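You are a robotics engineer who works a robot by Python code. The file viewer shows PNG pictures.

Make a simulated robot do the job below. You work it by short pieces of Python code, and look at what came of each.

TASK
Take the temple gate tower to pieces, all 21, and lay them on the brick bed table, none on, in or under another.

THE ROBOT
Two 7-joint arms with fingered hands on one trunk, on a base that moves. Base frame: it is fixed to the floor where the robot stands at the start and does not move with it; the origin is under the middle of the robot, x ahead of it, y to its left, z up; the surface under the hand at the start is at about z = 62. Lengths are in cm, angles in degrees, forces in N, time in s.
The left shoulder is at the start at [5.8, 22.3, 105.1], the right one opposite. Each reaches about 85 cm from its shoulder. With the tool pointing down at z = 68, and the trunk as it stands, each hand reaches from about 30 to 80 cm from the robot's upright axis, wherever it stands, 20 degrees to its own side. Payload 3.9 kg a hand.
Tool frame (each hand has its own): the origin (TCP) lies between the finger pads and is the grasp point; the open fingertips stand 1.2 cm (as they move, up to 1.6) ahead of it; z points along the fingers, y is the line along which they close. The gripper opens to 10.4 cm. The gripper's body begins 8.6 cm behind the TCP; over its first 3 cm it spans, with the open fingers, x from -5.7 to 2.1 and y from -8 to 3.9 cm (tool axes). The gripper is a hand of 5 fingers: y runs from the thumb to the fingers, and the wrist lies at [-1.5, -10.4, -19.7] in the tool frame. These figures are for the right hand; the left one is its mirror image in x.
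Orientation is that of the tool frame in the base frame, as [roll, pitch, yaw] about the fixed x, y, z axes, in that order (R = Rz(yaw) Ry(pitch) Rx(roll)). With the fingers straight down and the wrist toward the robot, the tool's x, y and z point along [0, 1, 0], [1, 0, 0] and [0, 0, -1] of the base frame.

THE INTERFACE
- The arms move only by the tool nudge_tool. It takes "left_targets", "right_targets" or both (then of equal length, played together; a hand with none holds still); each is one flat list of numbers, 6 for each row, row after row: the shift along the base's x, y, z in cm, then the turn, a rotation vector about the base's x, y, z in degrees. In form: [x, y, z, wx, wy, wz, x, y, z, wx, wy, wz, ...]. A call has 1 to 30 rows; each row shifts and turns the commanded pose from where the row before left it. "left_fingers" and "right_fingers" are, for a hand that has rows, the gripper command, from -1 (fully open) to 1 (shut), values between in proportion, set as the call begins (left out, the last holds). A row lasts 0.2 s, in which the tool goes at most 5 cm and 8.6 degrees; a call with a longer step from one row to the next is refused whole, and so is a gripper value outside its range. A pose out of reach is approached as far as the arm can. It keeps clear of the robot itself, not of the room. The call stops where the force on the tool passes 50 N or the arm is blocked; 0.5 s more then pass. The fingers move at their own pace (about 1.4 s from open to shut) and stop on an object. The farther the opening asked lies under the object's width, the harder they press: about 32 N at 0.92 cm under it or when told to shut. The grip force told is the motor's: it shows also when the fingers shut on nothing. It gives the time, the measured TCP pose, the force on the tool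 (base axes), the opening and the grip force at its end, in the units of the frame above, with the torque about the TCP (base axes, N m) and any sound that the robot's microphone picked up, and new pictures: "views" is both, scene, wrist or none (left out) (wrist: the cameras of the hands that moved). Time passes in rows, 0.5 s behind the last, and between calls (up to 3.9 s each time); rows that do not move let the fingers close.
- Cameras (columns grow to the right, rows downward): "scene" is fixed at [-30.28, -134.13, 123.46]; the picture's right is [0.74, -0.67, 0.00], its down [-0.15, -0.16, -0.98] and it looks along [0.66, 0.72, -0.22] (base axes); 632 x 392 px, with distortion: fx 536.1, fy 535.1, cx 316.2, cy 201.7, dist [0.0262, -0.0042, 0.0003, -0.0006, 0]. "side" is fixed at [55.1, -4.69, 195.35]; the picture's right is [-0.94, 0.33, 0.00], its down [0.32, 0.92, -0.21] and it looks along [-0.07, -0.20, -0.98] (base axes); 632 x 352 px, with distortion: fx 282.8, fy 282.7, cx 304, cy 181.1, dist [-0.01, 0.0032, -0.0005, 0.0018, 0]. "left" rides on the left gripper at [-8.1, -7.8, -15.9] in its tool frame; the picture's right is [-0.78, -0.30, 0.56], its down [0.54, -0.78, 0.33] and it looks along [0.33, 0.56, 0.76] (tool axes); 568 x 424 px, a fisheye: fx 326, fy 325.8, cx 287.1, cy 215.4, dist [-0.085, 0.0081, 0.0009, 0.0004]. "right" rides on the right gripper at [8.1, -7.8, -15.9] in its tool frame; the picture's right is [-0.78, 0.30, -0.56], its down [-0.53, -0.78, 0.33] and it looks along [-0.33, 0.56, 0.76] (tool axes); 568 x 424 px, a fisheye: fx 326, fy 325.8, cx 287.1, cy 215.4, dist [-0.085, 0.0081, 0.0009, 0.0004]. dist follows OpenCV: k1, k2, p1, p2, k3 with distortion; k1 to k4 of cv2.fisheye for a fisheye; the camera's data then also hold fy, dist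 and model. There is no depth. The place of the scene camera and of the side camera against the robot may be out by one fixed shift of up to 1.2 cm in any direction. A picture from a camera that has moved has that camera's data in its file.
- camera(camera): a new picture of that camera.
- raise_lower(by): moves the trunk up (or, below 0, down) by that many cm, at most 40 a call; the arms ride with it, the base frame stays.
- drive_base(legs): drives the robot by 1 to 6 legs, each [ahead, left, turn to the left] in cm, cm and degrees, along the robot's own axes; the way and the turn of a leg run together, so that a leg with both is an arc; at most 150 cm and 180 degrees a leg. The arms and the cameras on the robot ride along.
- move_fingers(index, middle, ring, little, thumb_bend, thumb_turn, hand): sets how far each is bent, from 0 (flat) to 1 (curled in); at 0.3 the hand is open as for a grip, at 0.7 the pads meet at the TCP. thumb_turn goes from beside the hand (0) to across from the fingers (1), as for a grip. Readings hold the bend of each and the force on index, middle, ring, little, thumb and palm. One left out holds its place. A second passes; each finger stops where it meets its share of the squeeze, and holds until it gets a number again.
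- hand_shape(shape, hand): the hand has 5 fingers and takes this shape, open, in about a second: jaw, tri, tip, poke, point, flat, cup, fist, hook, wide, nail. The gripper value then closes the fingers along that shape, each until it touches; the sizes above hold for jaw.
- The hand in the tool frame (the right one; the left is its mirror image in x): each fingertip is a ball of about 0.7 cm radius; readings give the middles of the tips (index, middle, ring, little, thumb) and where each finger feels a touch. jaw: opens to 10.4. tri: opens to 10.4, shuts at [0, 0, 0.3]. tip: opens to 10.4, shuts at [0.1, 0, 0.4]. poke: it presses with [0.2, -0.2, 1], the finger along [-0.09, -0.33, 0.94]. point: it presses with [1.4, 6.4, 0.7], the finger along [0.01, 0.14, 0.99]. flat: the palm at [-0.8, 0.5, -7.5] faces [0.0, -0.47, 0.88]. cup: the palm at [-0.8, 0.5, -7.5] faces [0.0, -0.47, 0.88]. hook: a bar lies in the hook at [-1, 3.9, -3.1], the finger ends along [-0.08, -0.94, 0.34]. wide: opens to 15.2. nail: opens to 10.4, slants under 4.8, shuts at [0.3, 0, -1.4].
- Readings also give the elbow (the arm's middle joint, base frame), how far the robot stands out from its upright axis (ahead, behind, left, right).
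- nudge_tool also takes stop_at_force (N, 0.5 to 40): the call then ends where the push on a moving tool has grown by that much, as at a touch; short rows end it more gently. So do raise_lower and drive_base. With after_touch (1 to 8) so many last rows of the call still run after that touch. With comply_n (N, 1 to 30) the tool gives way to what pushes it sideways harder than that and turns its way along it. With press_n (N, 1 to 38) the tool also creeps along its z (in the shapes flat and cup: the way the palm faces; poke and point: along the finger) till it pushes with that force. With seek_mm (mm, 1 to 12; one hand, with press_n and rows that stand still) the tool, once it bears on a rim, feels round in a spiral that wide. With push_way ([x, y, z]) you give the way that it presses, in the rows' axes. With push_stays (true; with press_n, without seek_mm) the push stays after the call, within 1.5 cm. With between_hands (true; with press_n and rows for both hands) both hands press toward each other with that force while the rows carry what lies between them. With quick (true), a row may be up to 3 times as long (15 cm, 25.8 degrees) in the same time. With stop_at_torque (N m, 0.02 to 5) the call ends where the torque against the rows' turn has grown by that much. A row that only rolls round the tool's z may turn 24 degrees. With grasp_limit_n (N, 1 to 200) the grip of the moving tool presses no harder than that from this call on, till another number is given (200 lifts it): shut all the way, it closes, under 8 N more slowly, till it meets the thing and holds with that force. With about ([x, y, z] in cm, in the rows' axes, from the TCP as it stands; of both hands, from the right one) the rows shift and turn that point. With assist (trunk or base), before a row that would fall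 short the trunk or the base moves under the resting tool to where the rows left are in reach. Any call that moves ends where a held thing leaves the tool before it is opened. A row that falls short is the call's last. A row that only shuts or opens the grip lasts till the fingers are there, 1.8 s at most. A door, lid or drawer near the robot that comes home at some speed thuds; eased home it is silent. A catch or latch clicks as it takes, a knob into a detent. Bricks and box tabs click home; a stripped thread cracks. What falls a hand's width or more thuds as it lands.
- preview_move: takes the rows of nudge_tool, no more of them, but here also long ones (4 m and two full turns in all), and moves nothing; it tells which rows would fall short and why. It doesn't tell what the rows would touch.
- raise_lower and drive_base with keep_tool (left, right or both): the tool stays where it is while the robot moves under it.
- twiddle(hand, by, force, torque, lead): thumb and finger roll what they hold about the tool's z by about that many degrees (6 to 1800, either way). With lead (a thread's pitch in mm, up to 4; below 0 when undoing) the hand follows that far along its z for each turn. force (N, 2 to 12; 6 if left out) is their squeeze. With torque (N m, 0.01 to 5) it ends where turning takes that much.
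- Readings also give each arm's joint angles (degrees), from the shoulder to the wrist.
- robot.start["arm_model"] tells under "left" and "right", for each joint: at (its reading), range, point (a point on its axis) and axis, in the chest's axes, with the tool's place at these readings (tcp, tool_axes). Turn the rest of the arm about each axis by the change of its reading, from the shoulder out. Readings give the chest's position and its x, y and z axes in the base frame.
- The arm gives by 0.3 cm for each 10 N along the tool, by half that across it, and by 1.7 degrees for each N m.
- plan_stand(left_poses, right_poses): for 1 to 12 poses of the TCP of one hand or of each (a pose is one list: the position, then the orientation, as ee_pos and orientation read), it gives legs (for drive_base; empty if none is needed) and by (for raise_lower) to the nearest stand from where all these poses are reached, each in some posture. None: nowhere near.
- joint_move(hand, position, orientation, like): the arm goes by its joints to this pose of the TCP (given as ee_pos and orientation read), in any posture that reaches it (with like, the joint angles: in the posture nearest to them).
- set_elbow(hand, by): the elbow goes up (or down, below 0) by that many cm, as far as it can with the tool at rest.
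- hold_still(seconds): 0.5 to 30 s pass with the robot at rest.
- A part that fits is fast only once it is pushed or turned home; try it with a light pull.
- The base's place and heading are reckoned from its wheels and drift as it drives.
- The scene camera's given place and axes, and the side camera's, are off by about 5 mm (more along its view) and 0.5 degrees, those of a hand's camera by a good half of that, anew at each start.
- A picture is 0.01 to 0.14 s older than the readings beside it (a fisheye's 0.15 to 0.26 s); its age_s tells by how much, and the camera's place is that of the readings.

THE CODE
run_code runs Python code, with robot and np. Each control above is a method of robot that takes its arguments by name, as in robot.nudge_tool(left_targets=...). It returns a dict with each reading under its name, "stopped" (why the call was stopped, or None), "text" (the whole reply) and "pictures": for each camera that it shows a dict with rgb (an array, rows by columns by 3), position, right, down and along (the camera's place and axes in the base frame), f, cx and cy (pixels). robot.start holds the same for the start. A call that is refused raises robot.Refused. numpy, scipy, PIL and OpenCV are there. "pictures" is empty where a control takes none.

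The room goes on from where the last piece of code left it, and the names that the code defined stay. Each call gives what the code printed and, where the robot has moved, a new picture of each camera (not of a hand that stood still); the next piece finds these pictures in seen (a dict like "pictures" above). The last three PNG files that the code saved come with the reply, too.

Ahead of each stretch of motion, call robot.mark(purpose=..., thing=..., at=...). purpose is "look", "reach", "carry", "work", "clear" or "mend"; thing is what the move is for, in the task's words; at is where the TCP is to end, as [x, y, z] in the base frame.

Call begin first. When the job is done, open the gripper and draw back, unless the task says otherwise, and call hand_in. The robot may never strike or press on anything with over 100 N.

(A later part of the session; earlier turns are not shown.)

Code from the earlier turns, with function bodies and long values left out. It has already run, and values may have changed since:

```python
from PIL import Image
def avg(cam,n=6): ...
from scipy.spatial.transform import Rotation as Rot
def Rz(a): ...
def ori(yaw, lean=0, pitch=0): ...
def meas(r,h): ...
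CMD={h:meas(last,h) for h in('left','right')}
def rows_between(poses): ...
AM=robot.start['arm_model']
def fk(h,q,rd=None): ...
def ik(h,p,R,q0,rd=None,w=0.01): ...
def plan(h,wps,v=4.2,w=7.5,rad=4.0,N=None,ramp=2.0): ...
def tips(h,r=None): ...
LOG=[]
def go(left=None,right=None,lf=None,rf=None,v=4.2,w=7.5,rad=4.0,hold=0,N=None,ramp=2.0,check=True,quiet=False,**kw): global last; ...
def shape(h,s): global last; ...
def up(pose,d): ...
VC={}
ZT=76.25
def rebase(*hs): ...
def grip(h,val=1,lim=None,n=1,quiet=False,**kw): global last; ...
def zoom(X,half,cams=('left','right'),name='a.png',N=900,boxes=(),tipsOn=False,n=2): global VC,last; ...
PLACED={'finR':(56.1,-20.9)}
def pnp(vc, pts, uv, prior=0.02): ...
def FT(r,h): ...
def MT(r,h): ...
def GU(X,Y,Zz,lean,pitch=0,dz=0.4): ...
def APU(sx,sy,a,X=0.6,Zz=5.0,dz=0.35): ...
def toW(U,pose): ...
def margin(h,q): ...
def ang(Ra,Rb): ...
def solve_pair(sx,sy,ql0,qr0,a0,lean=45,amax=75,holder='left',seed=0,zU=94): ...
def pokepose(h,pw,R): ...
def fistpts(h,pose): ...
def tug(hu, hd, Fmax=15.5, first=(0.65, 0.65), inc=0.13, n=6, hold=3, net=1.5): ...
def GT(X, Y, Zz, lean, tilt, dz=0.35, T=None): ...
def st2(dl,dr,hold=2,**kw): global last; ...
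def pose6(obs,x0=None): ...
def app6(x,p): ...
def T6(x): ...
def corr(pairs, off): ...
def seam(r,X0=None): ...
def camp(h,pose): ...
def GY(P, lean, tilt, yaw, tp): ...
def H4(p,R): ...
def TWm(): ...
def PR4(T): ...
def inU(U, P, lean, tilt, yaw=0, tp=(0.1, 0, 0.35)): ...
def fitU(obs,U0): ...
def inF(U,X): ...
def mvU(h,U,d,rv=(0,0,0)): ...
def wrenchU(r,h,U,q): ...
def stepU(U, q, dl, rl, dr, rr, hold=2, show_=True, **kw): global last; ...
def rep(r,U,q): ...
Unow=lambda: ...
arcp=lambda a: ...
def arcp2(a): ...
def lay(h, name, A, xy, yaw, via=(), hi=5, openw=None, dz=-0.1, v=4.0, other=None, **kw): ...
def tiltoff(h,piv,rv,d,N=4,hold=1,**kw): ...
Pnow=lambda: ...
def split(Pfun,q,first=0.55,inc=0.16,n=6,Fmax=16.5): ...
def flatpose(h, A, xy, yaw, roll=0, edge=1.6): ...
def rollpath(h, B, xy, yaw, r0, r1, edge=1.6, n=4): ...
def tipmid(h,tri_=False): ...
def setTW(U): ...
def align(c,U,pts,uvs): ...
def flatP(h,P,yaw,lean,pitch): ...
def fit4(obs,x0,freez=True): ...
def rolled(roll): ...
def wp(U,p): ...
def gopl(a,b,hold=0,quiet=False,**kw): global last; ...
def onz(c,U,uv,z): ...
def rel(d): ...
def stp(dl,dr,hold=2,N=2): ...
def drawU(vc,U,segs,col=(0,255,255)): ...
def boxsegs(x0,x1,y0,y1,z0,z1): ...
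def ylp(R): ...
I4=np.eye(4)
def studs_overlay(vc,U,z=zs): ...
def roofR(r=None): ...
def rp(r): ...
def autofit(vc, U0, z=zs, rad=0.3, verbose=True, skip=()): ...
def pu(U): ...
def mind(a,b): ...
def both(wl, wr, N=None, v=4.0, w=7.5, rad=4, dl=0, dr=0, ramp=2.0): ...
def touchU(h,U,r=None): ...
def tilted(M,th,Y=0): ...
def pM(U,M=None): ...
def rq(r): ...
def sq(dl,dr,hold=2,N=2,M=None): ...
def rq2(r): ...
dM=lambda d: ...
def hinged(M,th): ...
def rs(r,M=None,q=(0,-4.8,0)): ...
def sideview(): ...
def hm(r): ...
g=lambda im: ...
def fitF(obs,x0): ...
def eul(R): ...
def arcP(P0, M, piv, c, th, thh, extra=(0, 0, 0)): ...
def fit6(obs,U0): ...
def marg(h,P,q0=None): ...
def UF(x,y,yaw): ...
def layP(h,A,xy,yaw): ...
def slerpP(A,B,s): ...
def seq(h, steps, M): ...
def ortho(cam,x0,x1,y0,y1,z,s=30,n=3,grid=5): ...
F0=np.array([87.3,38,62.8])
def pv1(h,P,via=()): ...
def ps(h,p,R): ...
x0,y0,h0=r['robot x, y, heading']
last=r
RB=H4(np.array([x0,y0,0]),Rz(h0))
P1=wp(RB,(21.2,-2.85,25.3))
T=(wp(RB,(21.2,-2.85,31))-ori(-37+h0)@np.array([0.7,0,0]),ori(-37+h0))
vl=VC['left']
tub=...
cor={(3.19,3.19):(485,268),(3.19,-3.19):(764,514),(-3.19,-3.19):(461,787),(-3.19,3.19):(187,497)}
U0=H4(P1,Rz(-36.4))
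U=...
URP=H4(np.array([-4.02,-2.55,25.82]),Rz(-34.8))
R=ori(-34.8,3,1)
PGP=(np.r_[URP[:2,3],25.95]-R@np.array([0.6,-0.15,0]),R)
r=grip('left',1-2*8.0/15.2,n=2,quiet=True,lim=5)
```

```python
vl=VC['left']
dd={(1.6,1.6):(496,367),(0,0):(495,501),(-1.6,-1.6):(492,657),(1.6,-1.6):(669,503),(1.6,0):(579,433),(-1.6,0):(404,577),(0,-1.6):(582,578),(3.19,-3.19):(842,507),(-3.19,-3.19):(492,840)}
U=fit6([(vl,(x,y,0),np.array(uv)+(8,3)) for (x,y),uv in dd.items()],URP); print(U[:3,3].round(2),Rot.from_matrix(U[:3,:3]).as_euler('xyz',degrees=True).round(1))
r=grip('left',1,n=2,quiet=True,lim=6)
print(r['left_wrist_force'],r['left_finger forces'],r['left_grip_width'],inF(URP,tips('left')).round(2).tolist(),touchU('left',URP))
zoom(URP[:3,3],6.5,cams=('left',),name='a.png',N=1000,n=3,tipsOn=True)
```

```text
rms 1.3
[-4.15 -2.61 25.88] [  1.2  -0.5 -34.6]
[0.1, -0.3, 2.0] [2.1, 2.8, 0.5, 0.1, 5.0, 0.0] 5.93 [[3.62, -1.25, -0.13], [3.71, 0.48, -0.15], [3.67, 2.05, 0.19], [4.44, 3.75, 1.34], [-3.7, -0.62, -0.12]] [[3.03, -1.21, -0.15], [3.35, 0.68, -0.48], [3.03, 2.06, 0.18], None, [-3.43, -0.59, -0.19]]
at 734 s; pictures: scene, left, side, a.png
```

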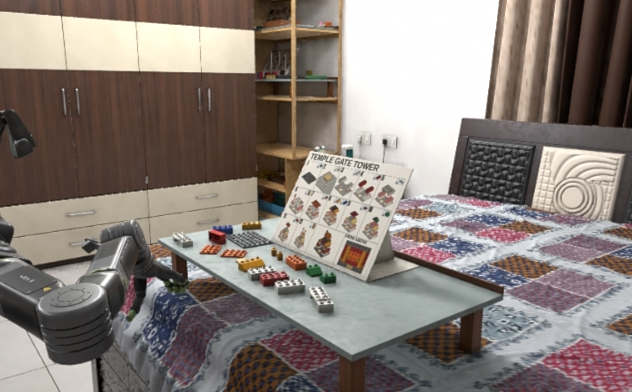

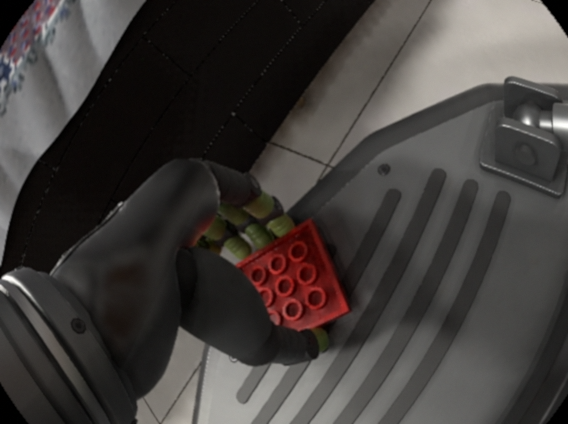

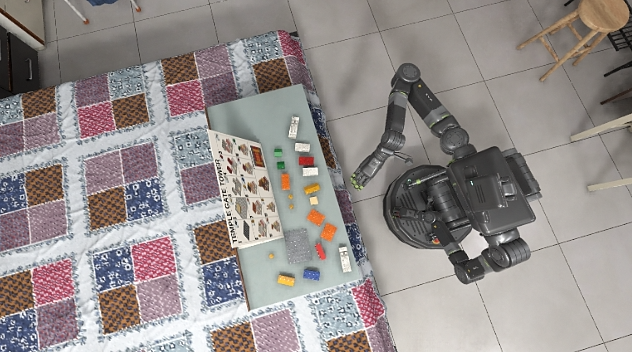

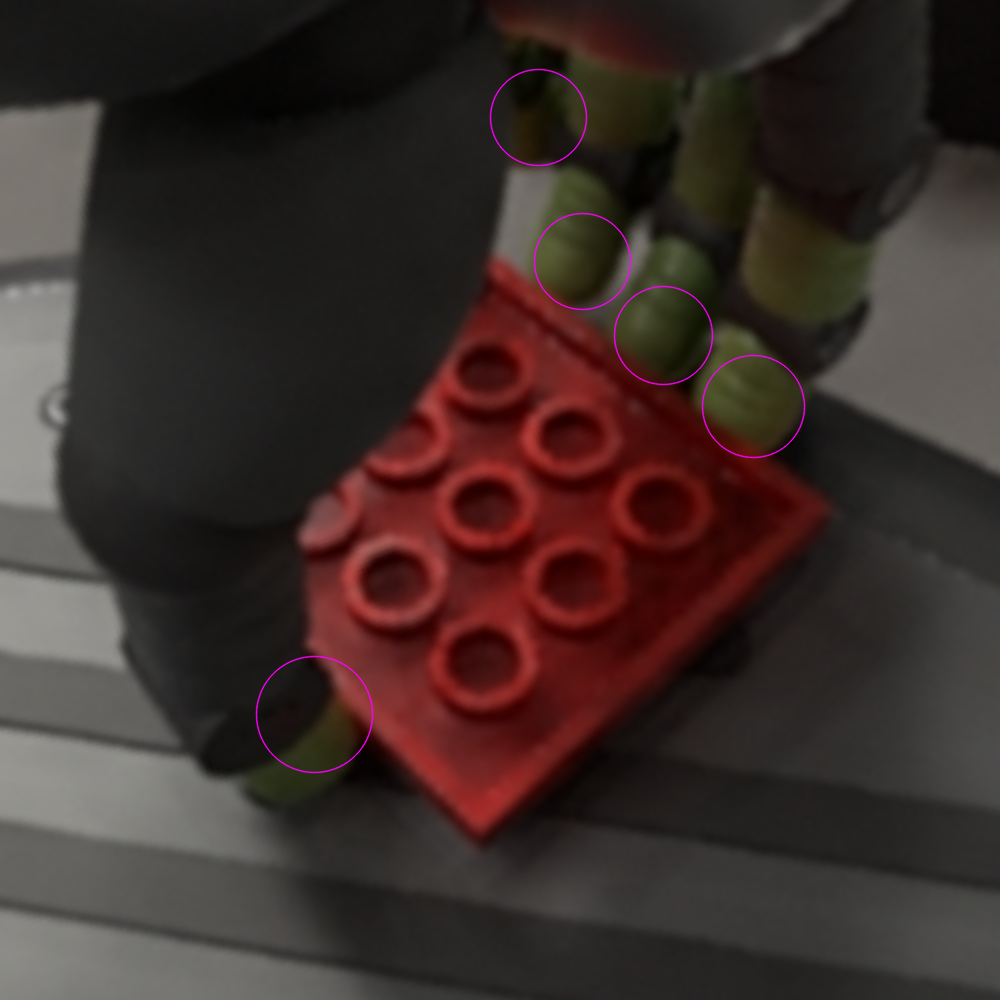

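```python
P=CMD['left']
robot.mark(purpose='carry',thing='red 4x4 plate',at=[float(x) for x in P[0]+[0,0,3]])
r=go(left=[up(P,3.0)],N=6,hold=1,quiet=True)
print(r['stopped'],r['left_wrist_force'],r['left_finger forces'],r['left_grip_width'],inF(URP,tips('left')).round(2).tolist(),touchU('left',URP))
zoom(URP[:3,3]+[0,0,3],6.5,cams=('left',),name='a.png',N=1000,n=3,tipsOn=True)
```

```text
None [0.0, 0.5, -0.2] [3.1, 2.2, 0.2, 0.0, 5.6, 0.0] 5.86 [[3.73, -1.06, 2.72], [3.64, 0.64, 2.6], [3.77, 2.2, 2.96], [4.55, 3.91, 4.09], [-3.6, -0.47, 2.68]] [[3.2, -1.08, 2.66], [3.24, 0.64, 2.62], [3.2, 2.19, 2.75], None, [-3.2, -0.52, 2.76]]
at 736 s; pictures: scene, left, side, a.png
```

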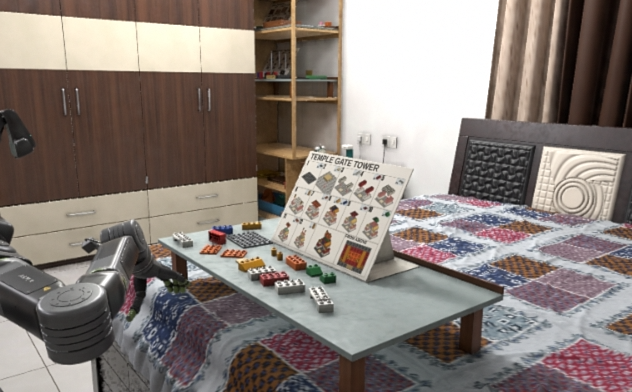

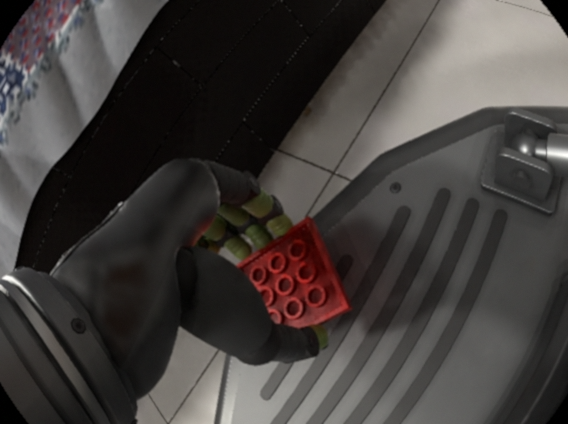

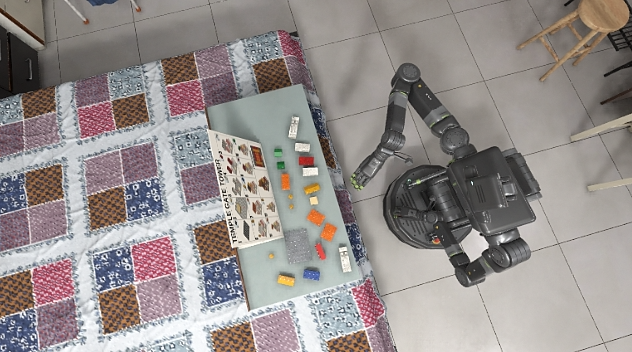

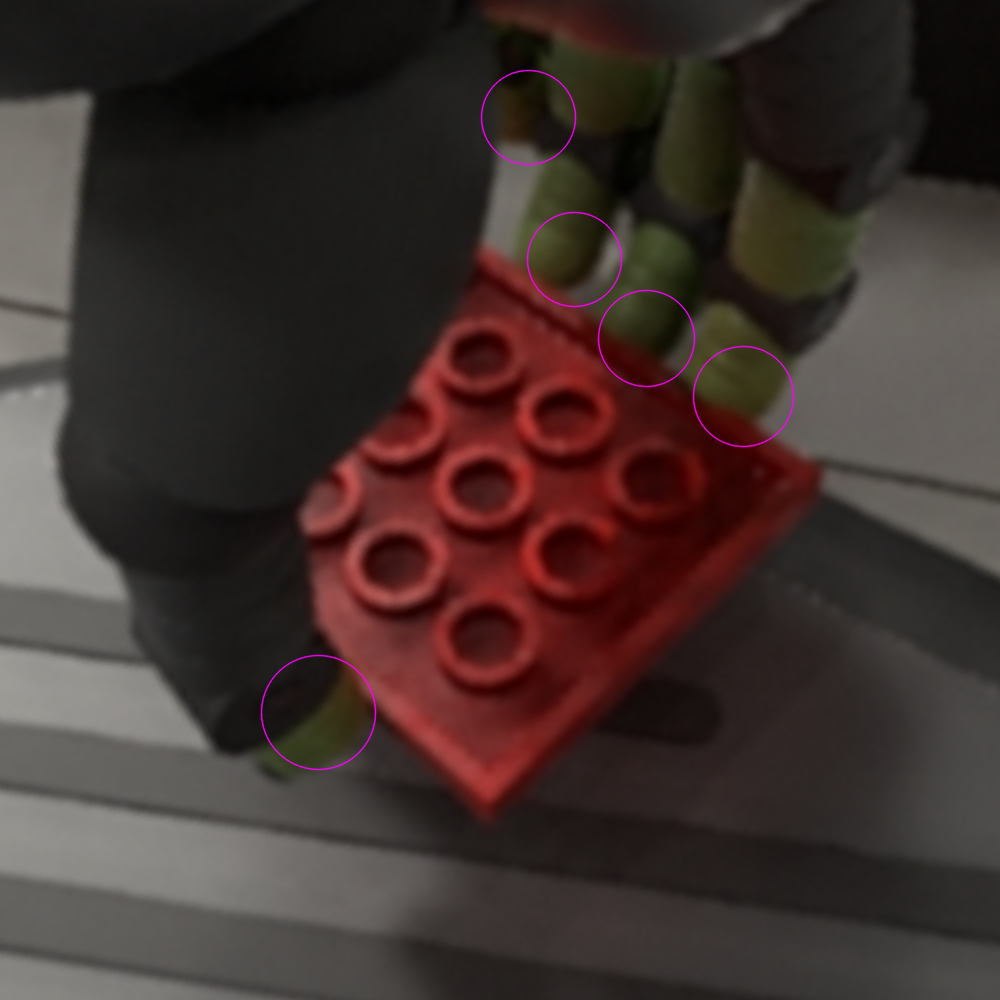

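```python
vl=VC['left']
dd={(1.6,1.6):(482,353),(0,0):(484,485),(-1.6,-1.6):(488,637),(1.6,-1.6):(655,478),(1.6,0):(565,414),(-1.6,0):(397,563),(0,-1.6):(573,554),(3.19,-3.19):(822,470),(-3.19,-3.19):(489,803),(3.19,3.19):(483,250)}
U1=fit6([(vl,(x,y,0),np.array(uv)+(8,3)) for (x,y),uv in dd.items()],URP@T6([0,0,3,0,0,0])); pM(U1,URP)
print(inF(U1,tips('left')).round(2).tolist(),touchU('left',U1))
# same for the moment before the lift
print(inF(U,tips('left',LOG[-2])).round(2).tolist())
```

```text
rms 2.1
[0.22 0.35 2.62] [-4.1 -1.5  0.7]
[[3.5, -1.45, -0.09], [3.42, 0.26, -0.08], [3.58, 1.79, 0.38], [4.41, 3.4, 1.61], [-3.82, -0.78, 0.1]] [[2.97, -1.46, -0.14], [3.02, 0.26, -0.06], [3.01, 1.8, 0.18], None, [-3.42, -0.85, 0.16]]
[[3.69, -1.15, -0.19], [3.78, 0.58, -0.25], [3.75, 2.16, 0.06], [4.54, 3.88, 1.17], [-3.63, -0.49, -0.13]]
at 736 s; pictures: none, as the robot has not moved
```

```python
def rdAt(x,y,hd,rd=None):
    rd=rd or last; xa,ya,ha=rd['robot x, y, heading']
    D=H4(np.array([x,y,0.]),Rz(hd))@np.linalg.inv(H4(np.array([xa,ya,0.]),Rz(ha)))
    return {'chest position':wp(D,rd['chest position']),'chest axes':(D[:3,:3]@np.array(rd['chest axes']).T).T},D
def mg(h,P,rd,q0):
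    q,e=ik(h,P[0],P[1],q0,rd); rg=np.array(AM[h]['range']); m=np.minimum(q-rg[:,0],rg[:,1]-q); return round(float(e),2),q.round().tolist(),int(m.argmin())+1,round(m.min()),fk(h,q,rd)[2][3].round().tolist()
qs=[95,35,-65,70,80,-70,30]
for st in[(-1,26,-33),(-1,24,-40),(-1,30,-45)]:
    rd,D=rdAt(*st); print(st,'shoulder',fk('left',qs,rd)[2][1].round())
    for nm,P in[('fin0',(F0+[0,0,.4],ori(0))),('fin20',(F0+[0,0,.4],ori(20))),('fin-30',(F0+[0,0,.4],ori(-30))),('fin-90',(F0+[0,0,.4],ori(-90,-15,0))),('plate-70',(np.array([77,4.5,ZT+1.2]),ori(-70))),('plate-50',(np.array([77,4.5,ZT+1.2]),ori(-50))),('fin place',(np.array([50,10,ZT+1.2]),ori(-40)))]:
        print('   ',nm,mg('left',P,rd,qs))
cL=avg('left',2); cR=avg('right',2)
print(last['stands out'],CMD['right'][0])
```

```text
(-1, 26, -33) shoulder [21. 38. 90.]
    fin0 (0.01, [92.0, 63.0, -67.0, 62.0, 59.0, -57.0, 37.0], 6, 58, [50.0, 53.0, 84.0])
    fin20 (0.02, [94.0, 59.0, -69.0, 61.0, 48.0, -68.0, 61.0], 6, 47, [51.0, 51.0, 84.0])
    fin-30 (0.03, [89.0, 62.0, -59.0, 51.0, 84.0, -53.0, -13.0], 4, 49, [50.0, 53.0, 84.0])
    fin-90 (0.57, [99.0, 47.0, -48.0, 13.0, 96.0, -77.0, -104.0], 4, 11, [53.0, 45.0, 85.0])
    plate-70 (0.04, [109.0, 31.0, -61.0, 49.0, 83.0, -73.0, -22.0], 6, 42, [54.0, 35.0, 89.0])
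    plate-50 (0.01, [110.0, 34.0, -67.0, 60.0, 72.0, -70.0, 7.0], 6, 45, [54.0, 37.0, 89.0])
    fin place (0.03, [104.0, 47.0, -63.0, 129.0, 62.0, -97.0, 67.0], 4, 15, [53.0, 44.0, 87.0])
(-1, 24, -40) shoulder [22. 33. 90.]
    fin0 (0.02, [87.0, 77.0, -68.0, 65.0, 65.0, -52.0, 36.0], 6, 63, [49.0, 52.0, 86.0])
    fin20 (0.02, [88.0, 73.0, -68.0, 66.0, 53.0, -64.0, 61.0], 6, 51, [50.0, 50.0, 86.0])
    fin-30 (0.03, [82.0, 75.0, -59.0, 54.0, 94.0, -50.0, -17.0], 4, 52, [50.0, 51.0, 85.0])
    fin-90 (0.37, [94.0, 59.0, -45.0, 15.0, 99.0, -80.0, -106.0], 4, 13, [53.0, 43.0, 85.0])
    plate-70 (0.02, [105.0, 47.0, -59.0, 62.0, 85.0, -75.0, -19.0], 6, 40, [55.0, 36.0, 88.0])
    plate-50 (0.01, [106.0, 50.0, -63.0, 72.0, 73.0, -72.0, 9.0], 6, 43, [55.0, 37.0, 88.0])
    fin place (0.03, [102.0, 63.0, -59.0, 137.0, 66.0, -95.0, 67.0], 4, 7, [53.0, 45.0, 88.0])
(-1, 30, -45) shoulder [23. 37. 90.]
    fin0 (0.02, [86.0, 79.0, -69.0, 69.0, 63.0, -53.0, 44.0], 6, 62, [51.0, 55.0, 87.0])
    fin20 (0.03, [87.0, 75.0, -68.0, 69.0, 52.0, -66.0, 66.0], 6, 49, [52.0, 53.0, 86.0])
    fin-30 (0.03, [82.0, 80.0, -64.0, 59.0, 93.0, -46.0, -8.0], 4, 57, [51.0, 55.0, 87.0])
    fin-90 (0.09, [82.0, 66.0, -41.0, 31.0, 104.0, -75.0, -96.0], 4, 29, [53.0, 49.0, 84.0])
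    plate-70 (0.02, [106.0, 47.0, -60.0, 59.0, 83.0, -73.0, -17.0], 6, 42, [56.0, 37.0, 88.0])
    plate-50 (0.01, [107.0, 49.0, -64.0, 69.0, 71.0, -72.0, 12.0], 6, 43, [56.0, 38.0, 88.0])
    fin place (0.03, [102.0, 59.0, -60.0, 133.0, 63.0, -98.0, 70.0], 4, 11, [55.0, 44.0, 87.0])
[54.0, 45.8, 39.6, 61.6] [ 19.21 -23.32  72.59]
at 736 s; pictures: none, as the robot has not moved
```

```python
P=CMD['left']; AP=np.linalg.inv(H4(*meas(last,'left')))@URP@T6([0.1,0.15,2.8,0,0,0])   # plate (rim face up) in the hand
wl=[up(P,5),(np.array([10,10,50.]),ori(-35,0,-14)),(np.array([16,19,64.]),ori(-32,0,-20)),(np.array([21,22,78.]),ori(-30,0,-6)),(np.array([23,22,86.]),ori(-28,0,0))]
a=plan('left',wl,3.8,7.5,8,None,3.0); n=len(a)-1
b=plan('right',[(np.array([19,-25,87.]),ori(30,0,0))],4,7.5,4,n,3.0)
t=robot.preview_move(left_targets=rows_between(a),right_targets=rows_between(b))['text']; print(n,t[:300])
if 'every row' in t:
    robot.mark(purpose='carry',thing='red 4x4 plate',at=[77.0,4.5,ZT+1.2])
    r=gopl(a,b,quiet=True)
    print(r['stopped'],r['left_finger forces'],r['left_grip_width'],r['left_touch'],r['stands out'],r['left_elbow'],r['right_elbow'],r['chest position'])
```

```text
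22 every row is in reach
left fingertips at the last pose, as now bent (base frame): [[25.8, 19.9, 85.5], [26.6, 21.4, 85.5], [27.5, 22.7, 85.9], [29.0, 23.8, 87.1], [19.6, 23.9, 85.6]]
right fingertips at the last pose, as now bent (base frame): [[26.0, -20.5, 88.2], [26.9, -21.9, 88.1], [27.7, -23.4,
None [2.8, 2.0, 0.3, 0.0, 5.1, 0.0] 5.84 [[-0.63, 2.89, 0.43], [1.08, 2.92, 0.37], None, None, [-0.04, -3.6, 0.26]] [55.3, 45.7, 57.8, 61.0] [4.79, 50.25, 87.22] [-2.23, -53.17, 90.07] [-16.0, -0.02, 91.18]
at 741 s; pictures: scene, right, left, side
```

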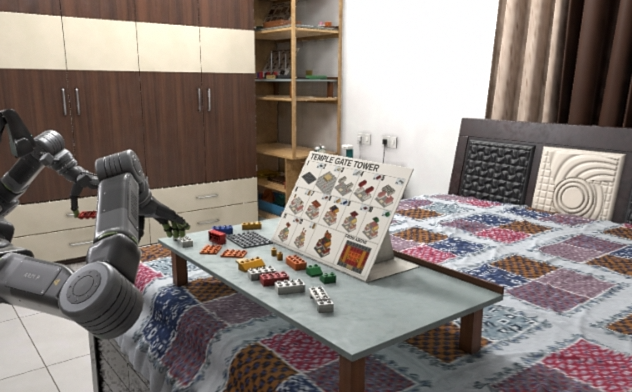

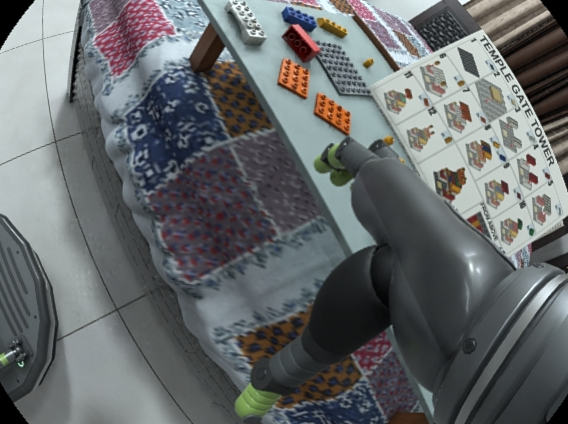

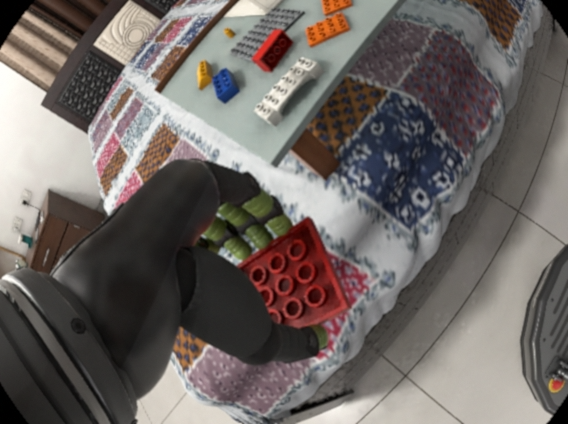

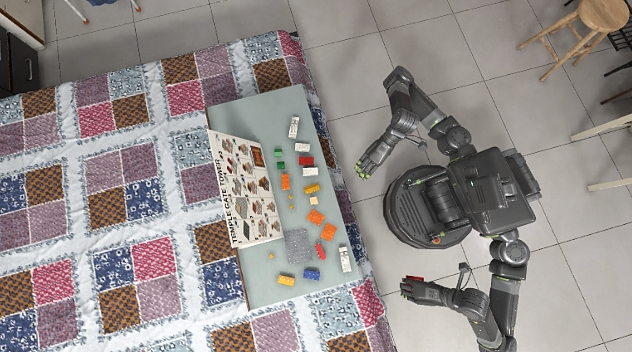

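```python
xa,ya,ha=last['robot x, y, heading']; th=-33-ha; D_=np.array([-1.2-xa,26-ya,0]); v=Rz(-ha-th/2)@D_/np.sinc(np.radians(th/2)/np.pi); print(v,th)
r=robot.drive_base(legs=[[float(v[0]),float(v[1]),float(th)]]); last=r; LOG.append(r); rebase()
print(r['stopped'],r['robot x, y, heading'],r['t'],r['left_finger forces'],r['left_touch'],r['left_ee_pos'],r['right_ee_pos'],r.get('heard'))
Image.fromarray(np.hstack([ortho('left',34,100,-20,55,ZT,12),ortho('right',34,100,-20,55,ZT,12)])).save('a.png')
```

```text
[15.58 32.05  0.  ] -33.6
None [-1.44, 26.42, -32.1] 743.5 [2.8, 2.0, 0.2, 0.0, 5.0, 0.0] [[-0.59, 2.87, 0.41], [1.11, 2.88, 0.39], None, None, [-0.01, -3.49, 0.31]] [51.11, 19.07, 85.88] [22.39, -18.49, 86.64] None
at 743 s; pictures: scene, right, left, side, a.png
```

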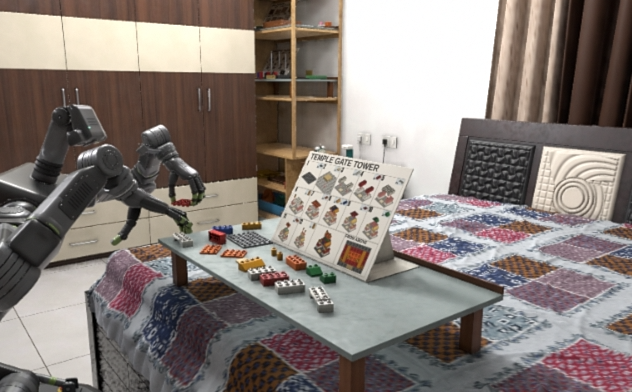

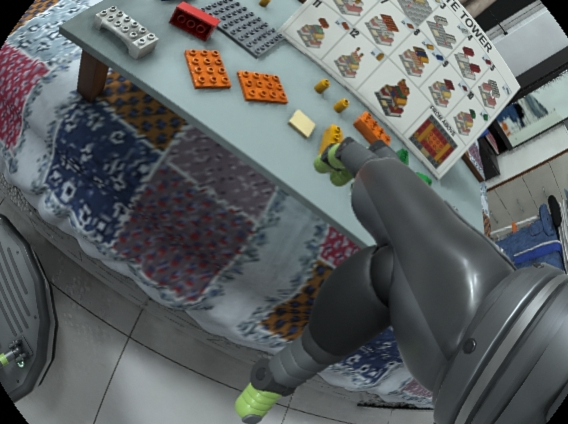

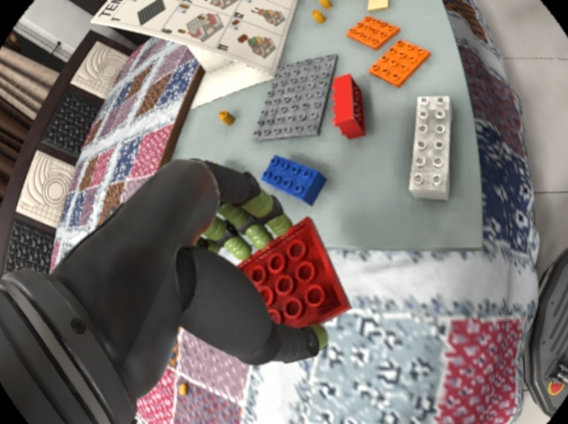

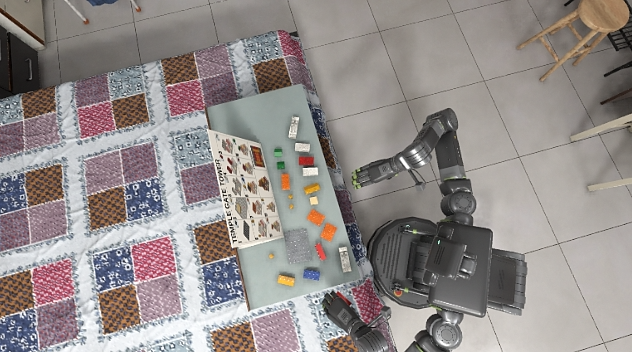

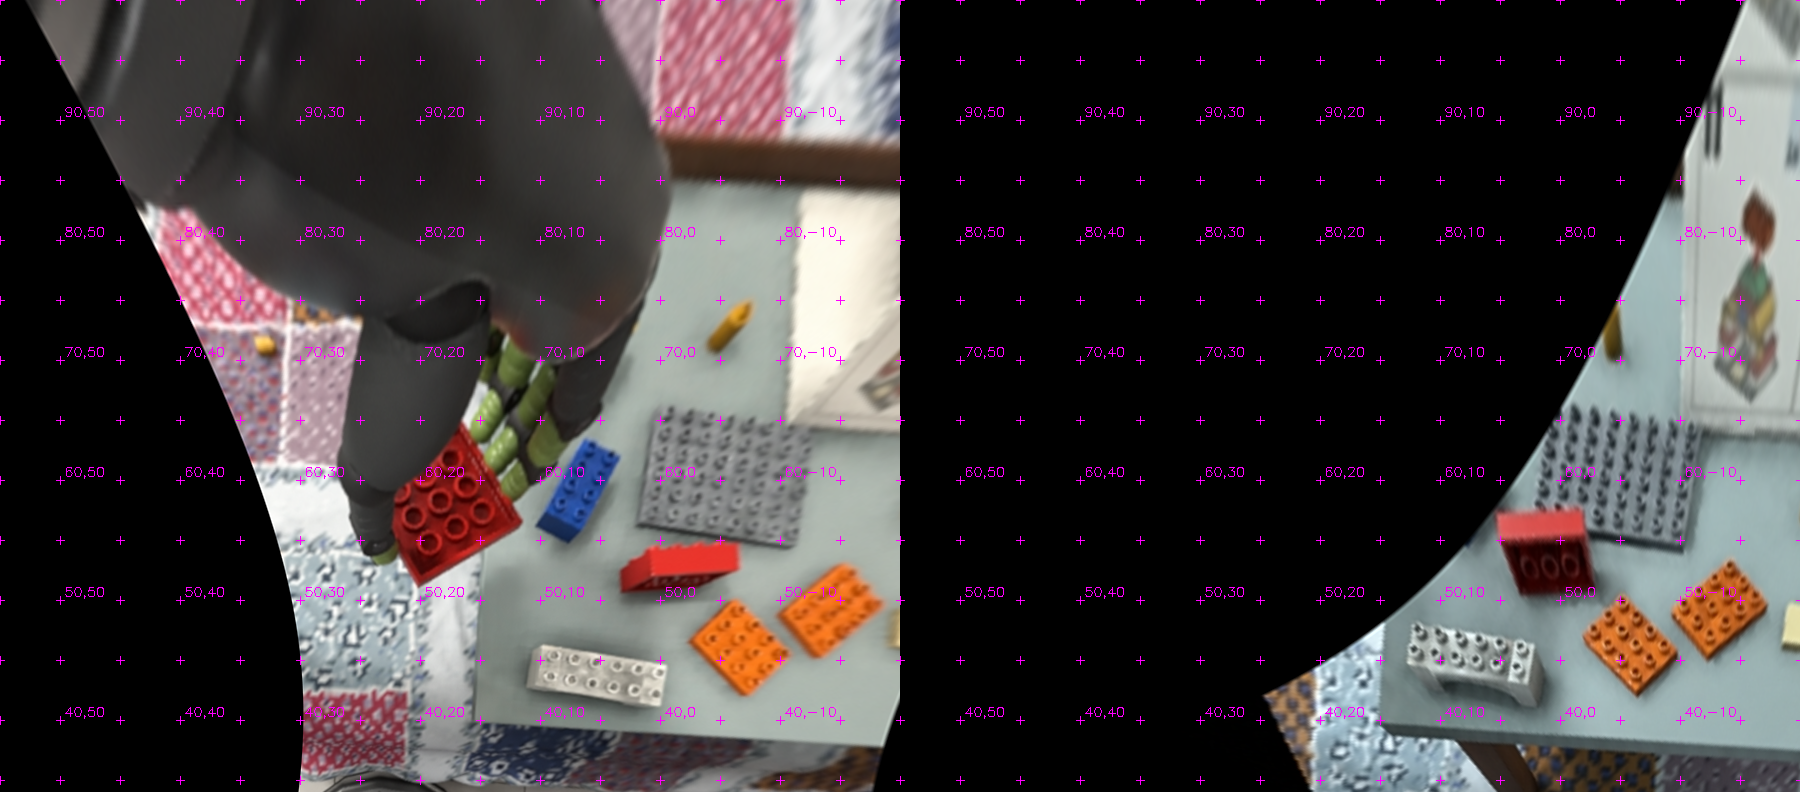

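```python
PP_=PR4(H4(np.array([78,4.0,ZT+1.07]),Rz(-65))@np.linalg.inv(AP)); print(PP_[0],ylp(PP_[1]))
robot.mark(purpose='carry',thing='red 4x4 plate',at=[float(x) for x in PP_[0]])
r=go(left=[up(PP_,7),up(PP_,0.9)],v=3.8,rad=5,ramp=2.5,hold=1,quiet=True)
e=meas(r,'left')[0]-CMD['left'][0]; print(e,r['left_wrist_force'],r['left_finger forces'],r['chest position'])
zoom(np.array([77,4,ZT+1]),10,cams=('left',),name='a.png',N=900,n=2)
```

```text
[77.53  3.58 77.54] [-64.9   3.2   0.6]
[0.05 0.13 0.08] [-0.6, -0.8, 0.0] [2.7, 2.0, 0.1, 0.1, 4.9, 0.0] [6.29, 21.53, 91.21]
at 747 s; pictures: scene, left, side, a.png
```

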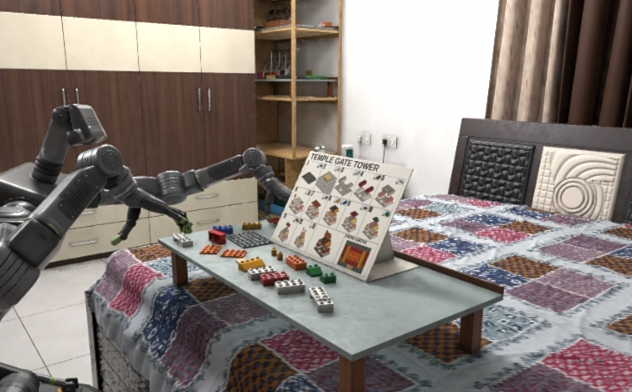

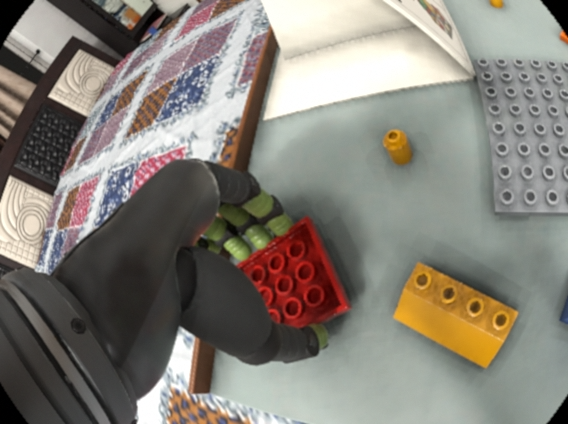

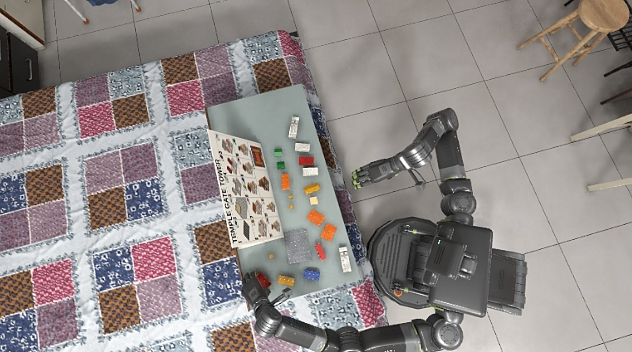

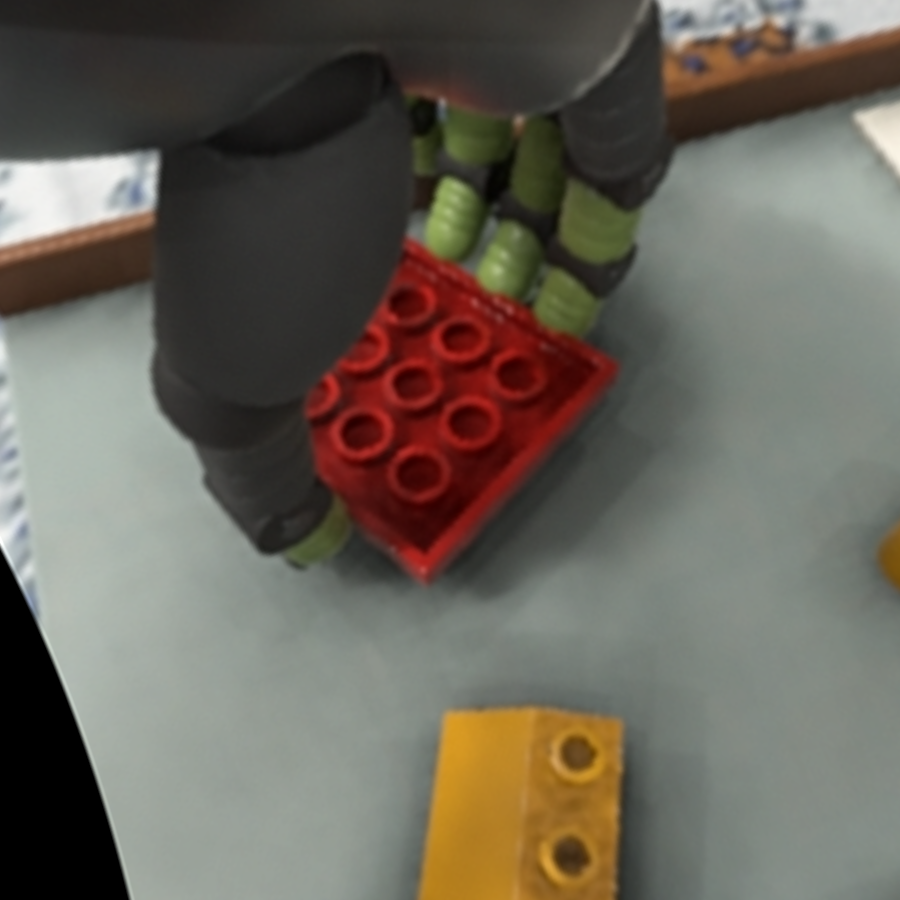

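```python
r=go(left=[up(PP_,-0.35)],v=0.3,ramp=0.5,stop_at_force=1.5,quiet=True)
print(r['stopped'],meas(r,'left')[0]-PP_[0],r['left_wrist_force'],r['left_finger forces'],[None if t is None else round(t[2]-ZT,2) for t in touchU('left',I4)])
zoom(np.array([77,4,ZT+1]),8,cams=('left',),name='a.png',N=700,n=2)
```

```text
None [-0.08 -0.11  0.09] [1.7, -1.0, 4.1] [2.4, 0.9, 0.1, 0.0, 3.3, 0.1] [1.06, 0.92, None, None, 1.04]
at 748 s; pictures: scene, left, side, a.png
```

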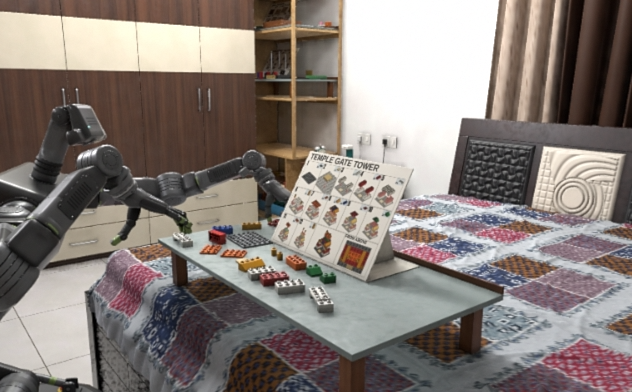

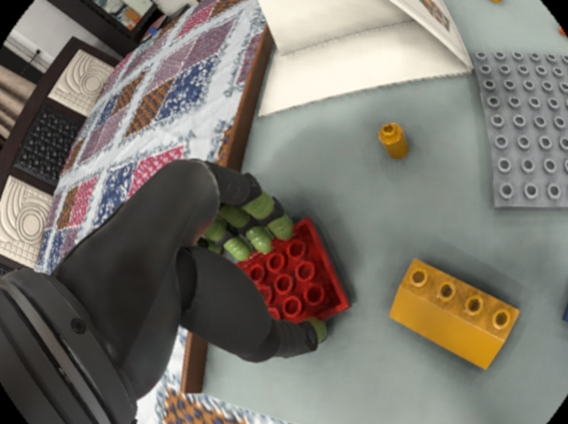

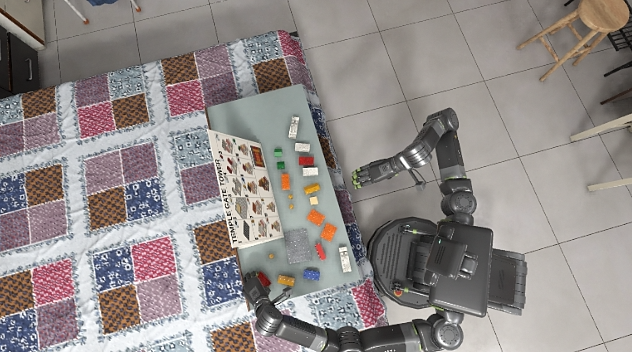

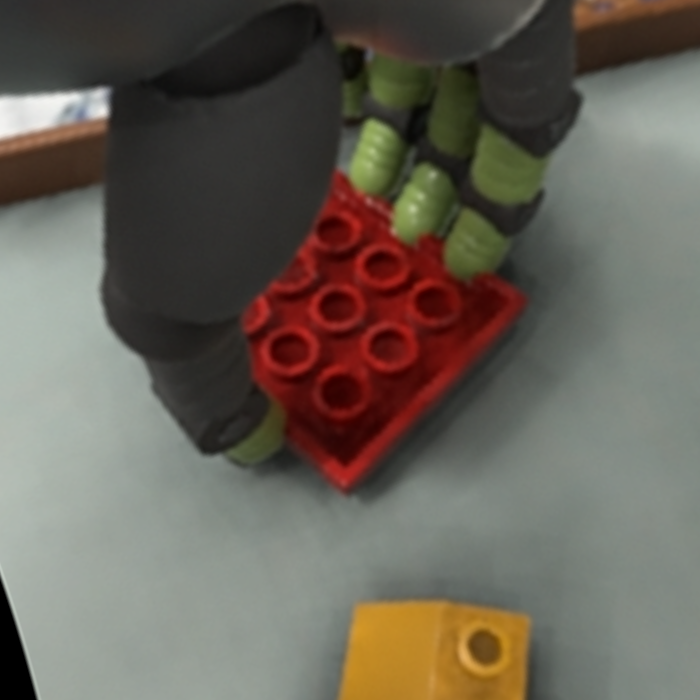

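```python
PLACED['redplate']=(78,4)
P=CMD['left']
robot.mark(purpose='clear',thing='red 4x4 plate',at=[float(x) for x in P[0]+[0,0,8]])
r=go(left=[up(P,0.4)],N=1,hold=2,lf=1-2*8.3/15.2,quiet=True,check=False)
print(r['left_finger forces'],r['left_grip_width'],r['left_wrist_force'],r['left_touch'])
zoom(np.array([77,4,ZT+1]),8,cams=('left',),name='a.png',N=700,n=2)
```

```text
Traceback (most recent call last):
  File "code410", line 5, in <module>
    print(r['left_finger forces'],r['left_grip_width'],r['left_wrist_force'],r['left_touch'])
                                                                             ~^^^^^^^^^^^^^^
KeyError: 'left_touch'
at 750 s; pictures: scene, left, side
```

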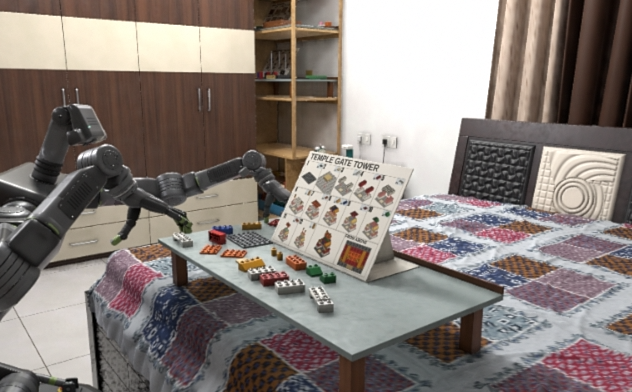

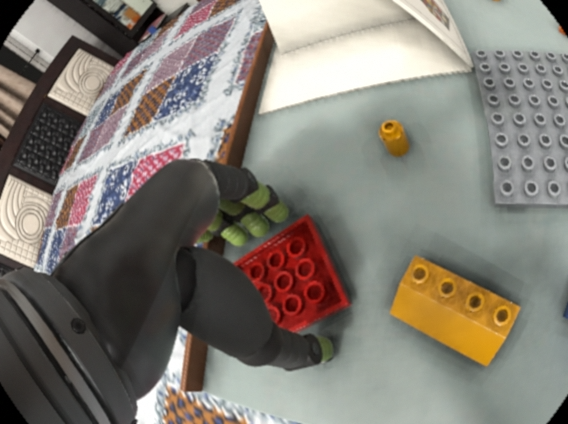

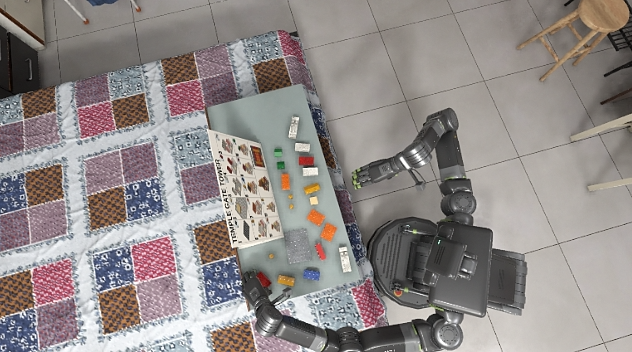

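```python
P=CMD['left']; PH=(F0+[0,0,6.5],ori(0))
robot.mark(purpose='mend',thing='left finial that fell onto the bed',at=[float(x) for x in PH[0]])
r=go(left=[up(P,7),(np.array([83,27,ZT+7]),ori(-22)),up(PH,5),PH],v=4.2,rad=6,ramp=2.5,quiet=True)
shape('left','nail'); rebase('left'); CMD['left']=PH
print(last['left_elbow'],last['chest position'],last['left_ee_pos'])
zoom(F0,6,cams=('left',),name='a.png',N=900,n=3,tipsOn=True)
```

```text
left nail [[-0.04, 5.74, 0.3], [0.91, -0.3, -4.16], [2.57, -0.58, -5.12], [3.65, -0.97, -5.75], [0.02, -5.94, 0.13]] [0.31, 0.9, 0.92, 0.93, 0.3, 0.97] 9.77
[49.79, 52.87, 83.64] [6.31, 21.55, 91.21] [87.35, 38.06, 69.24]
at 756 s; pictures: scene, left, side, a.png
```

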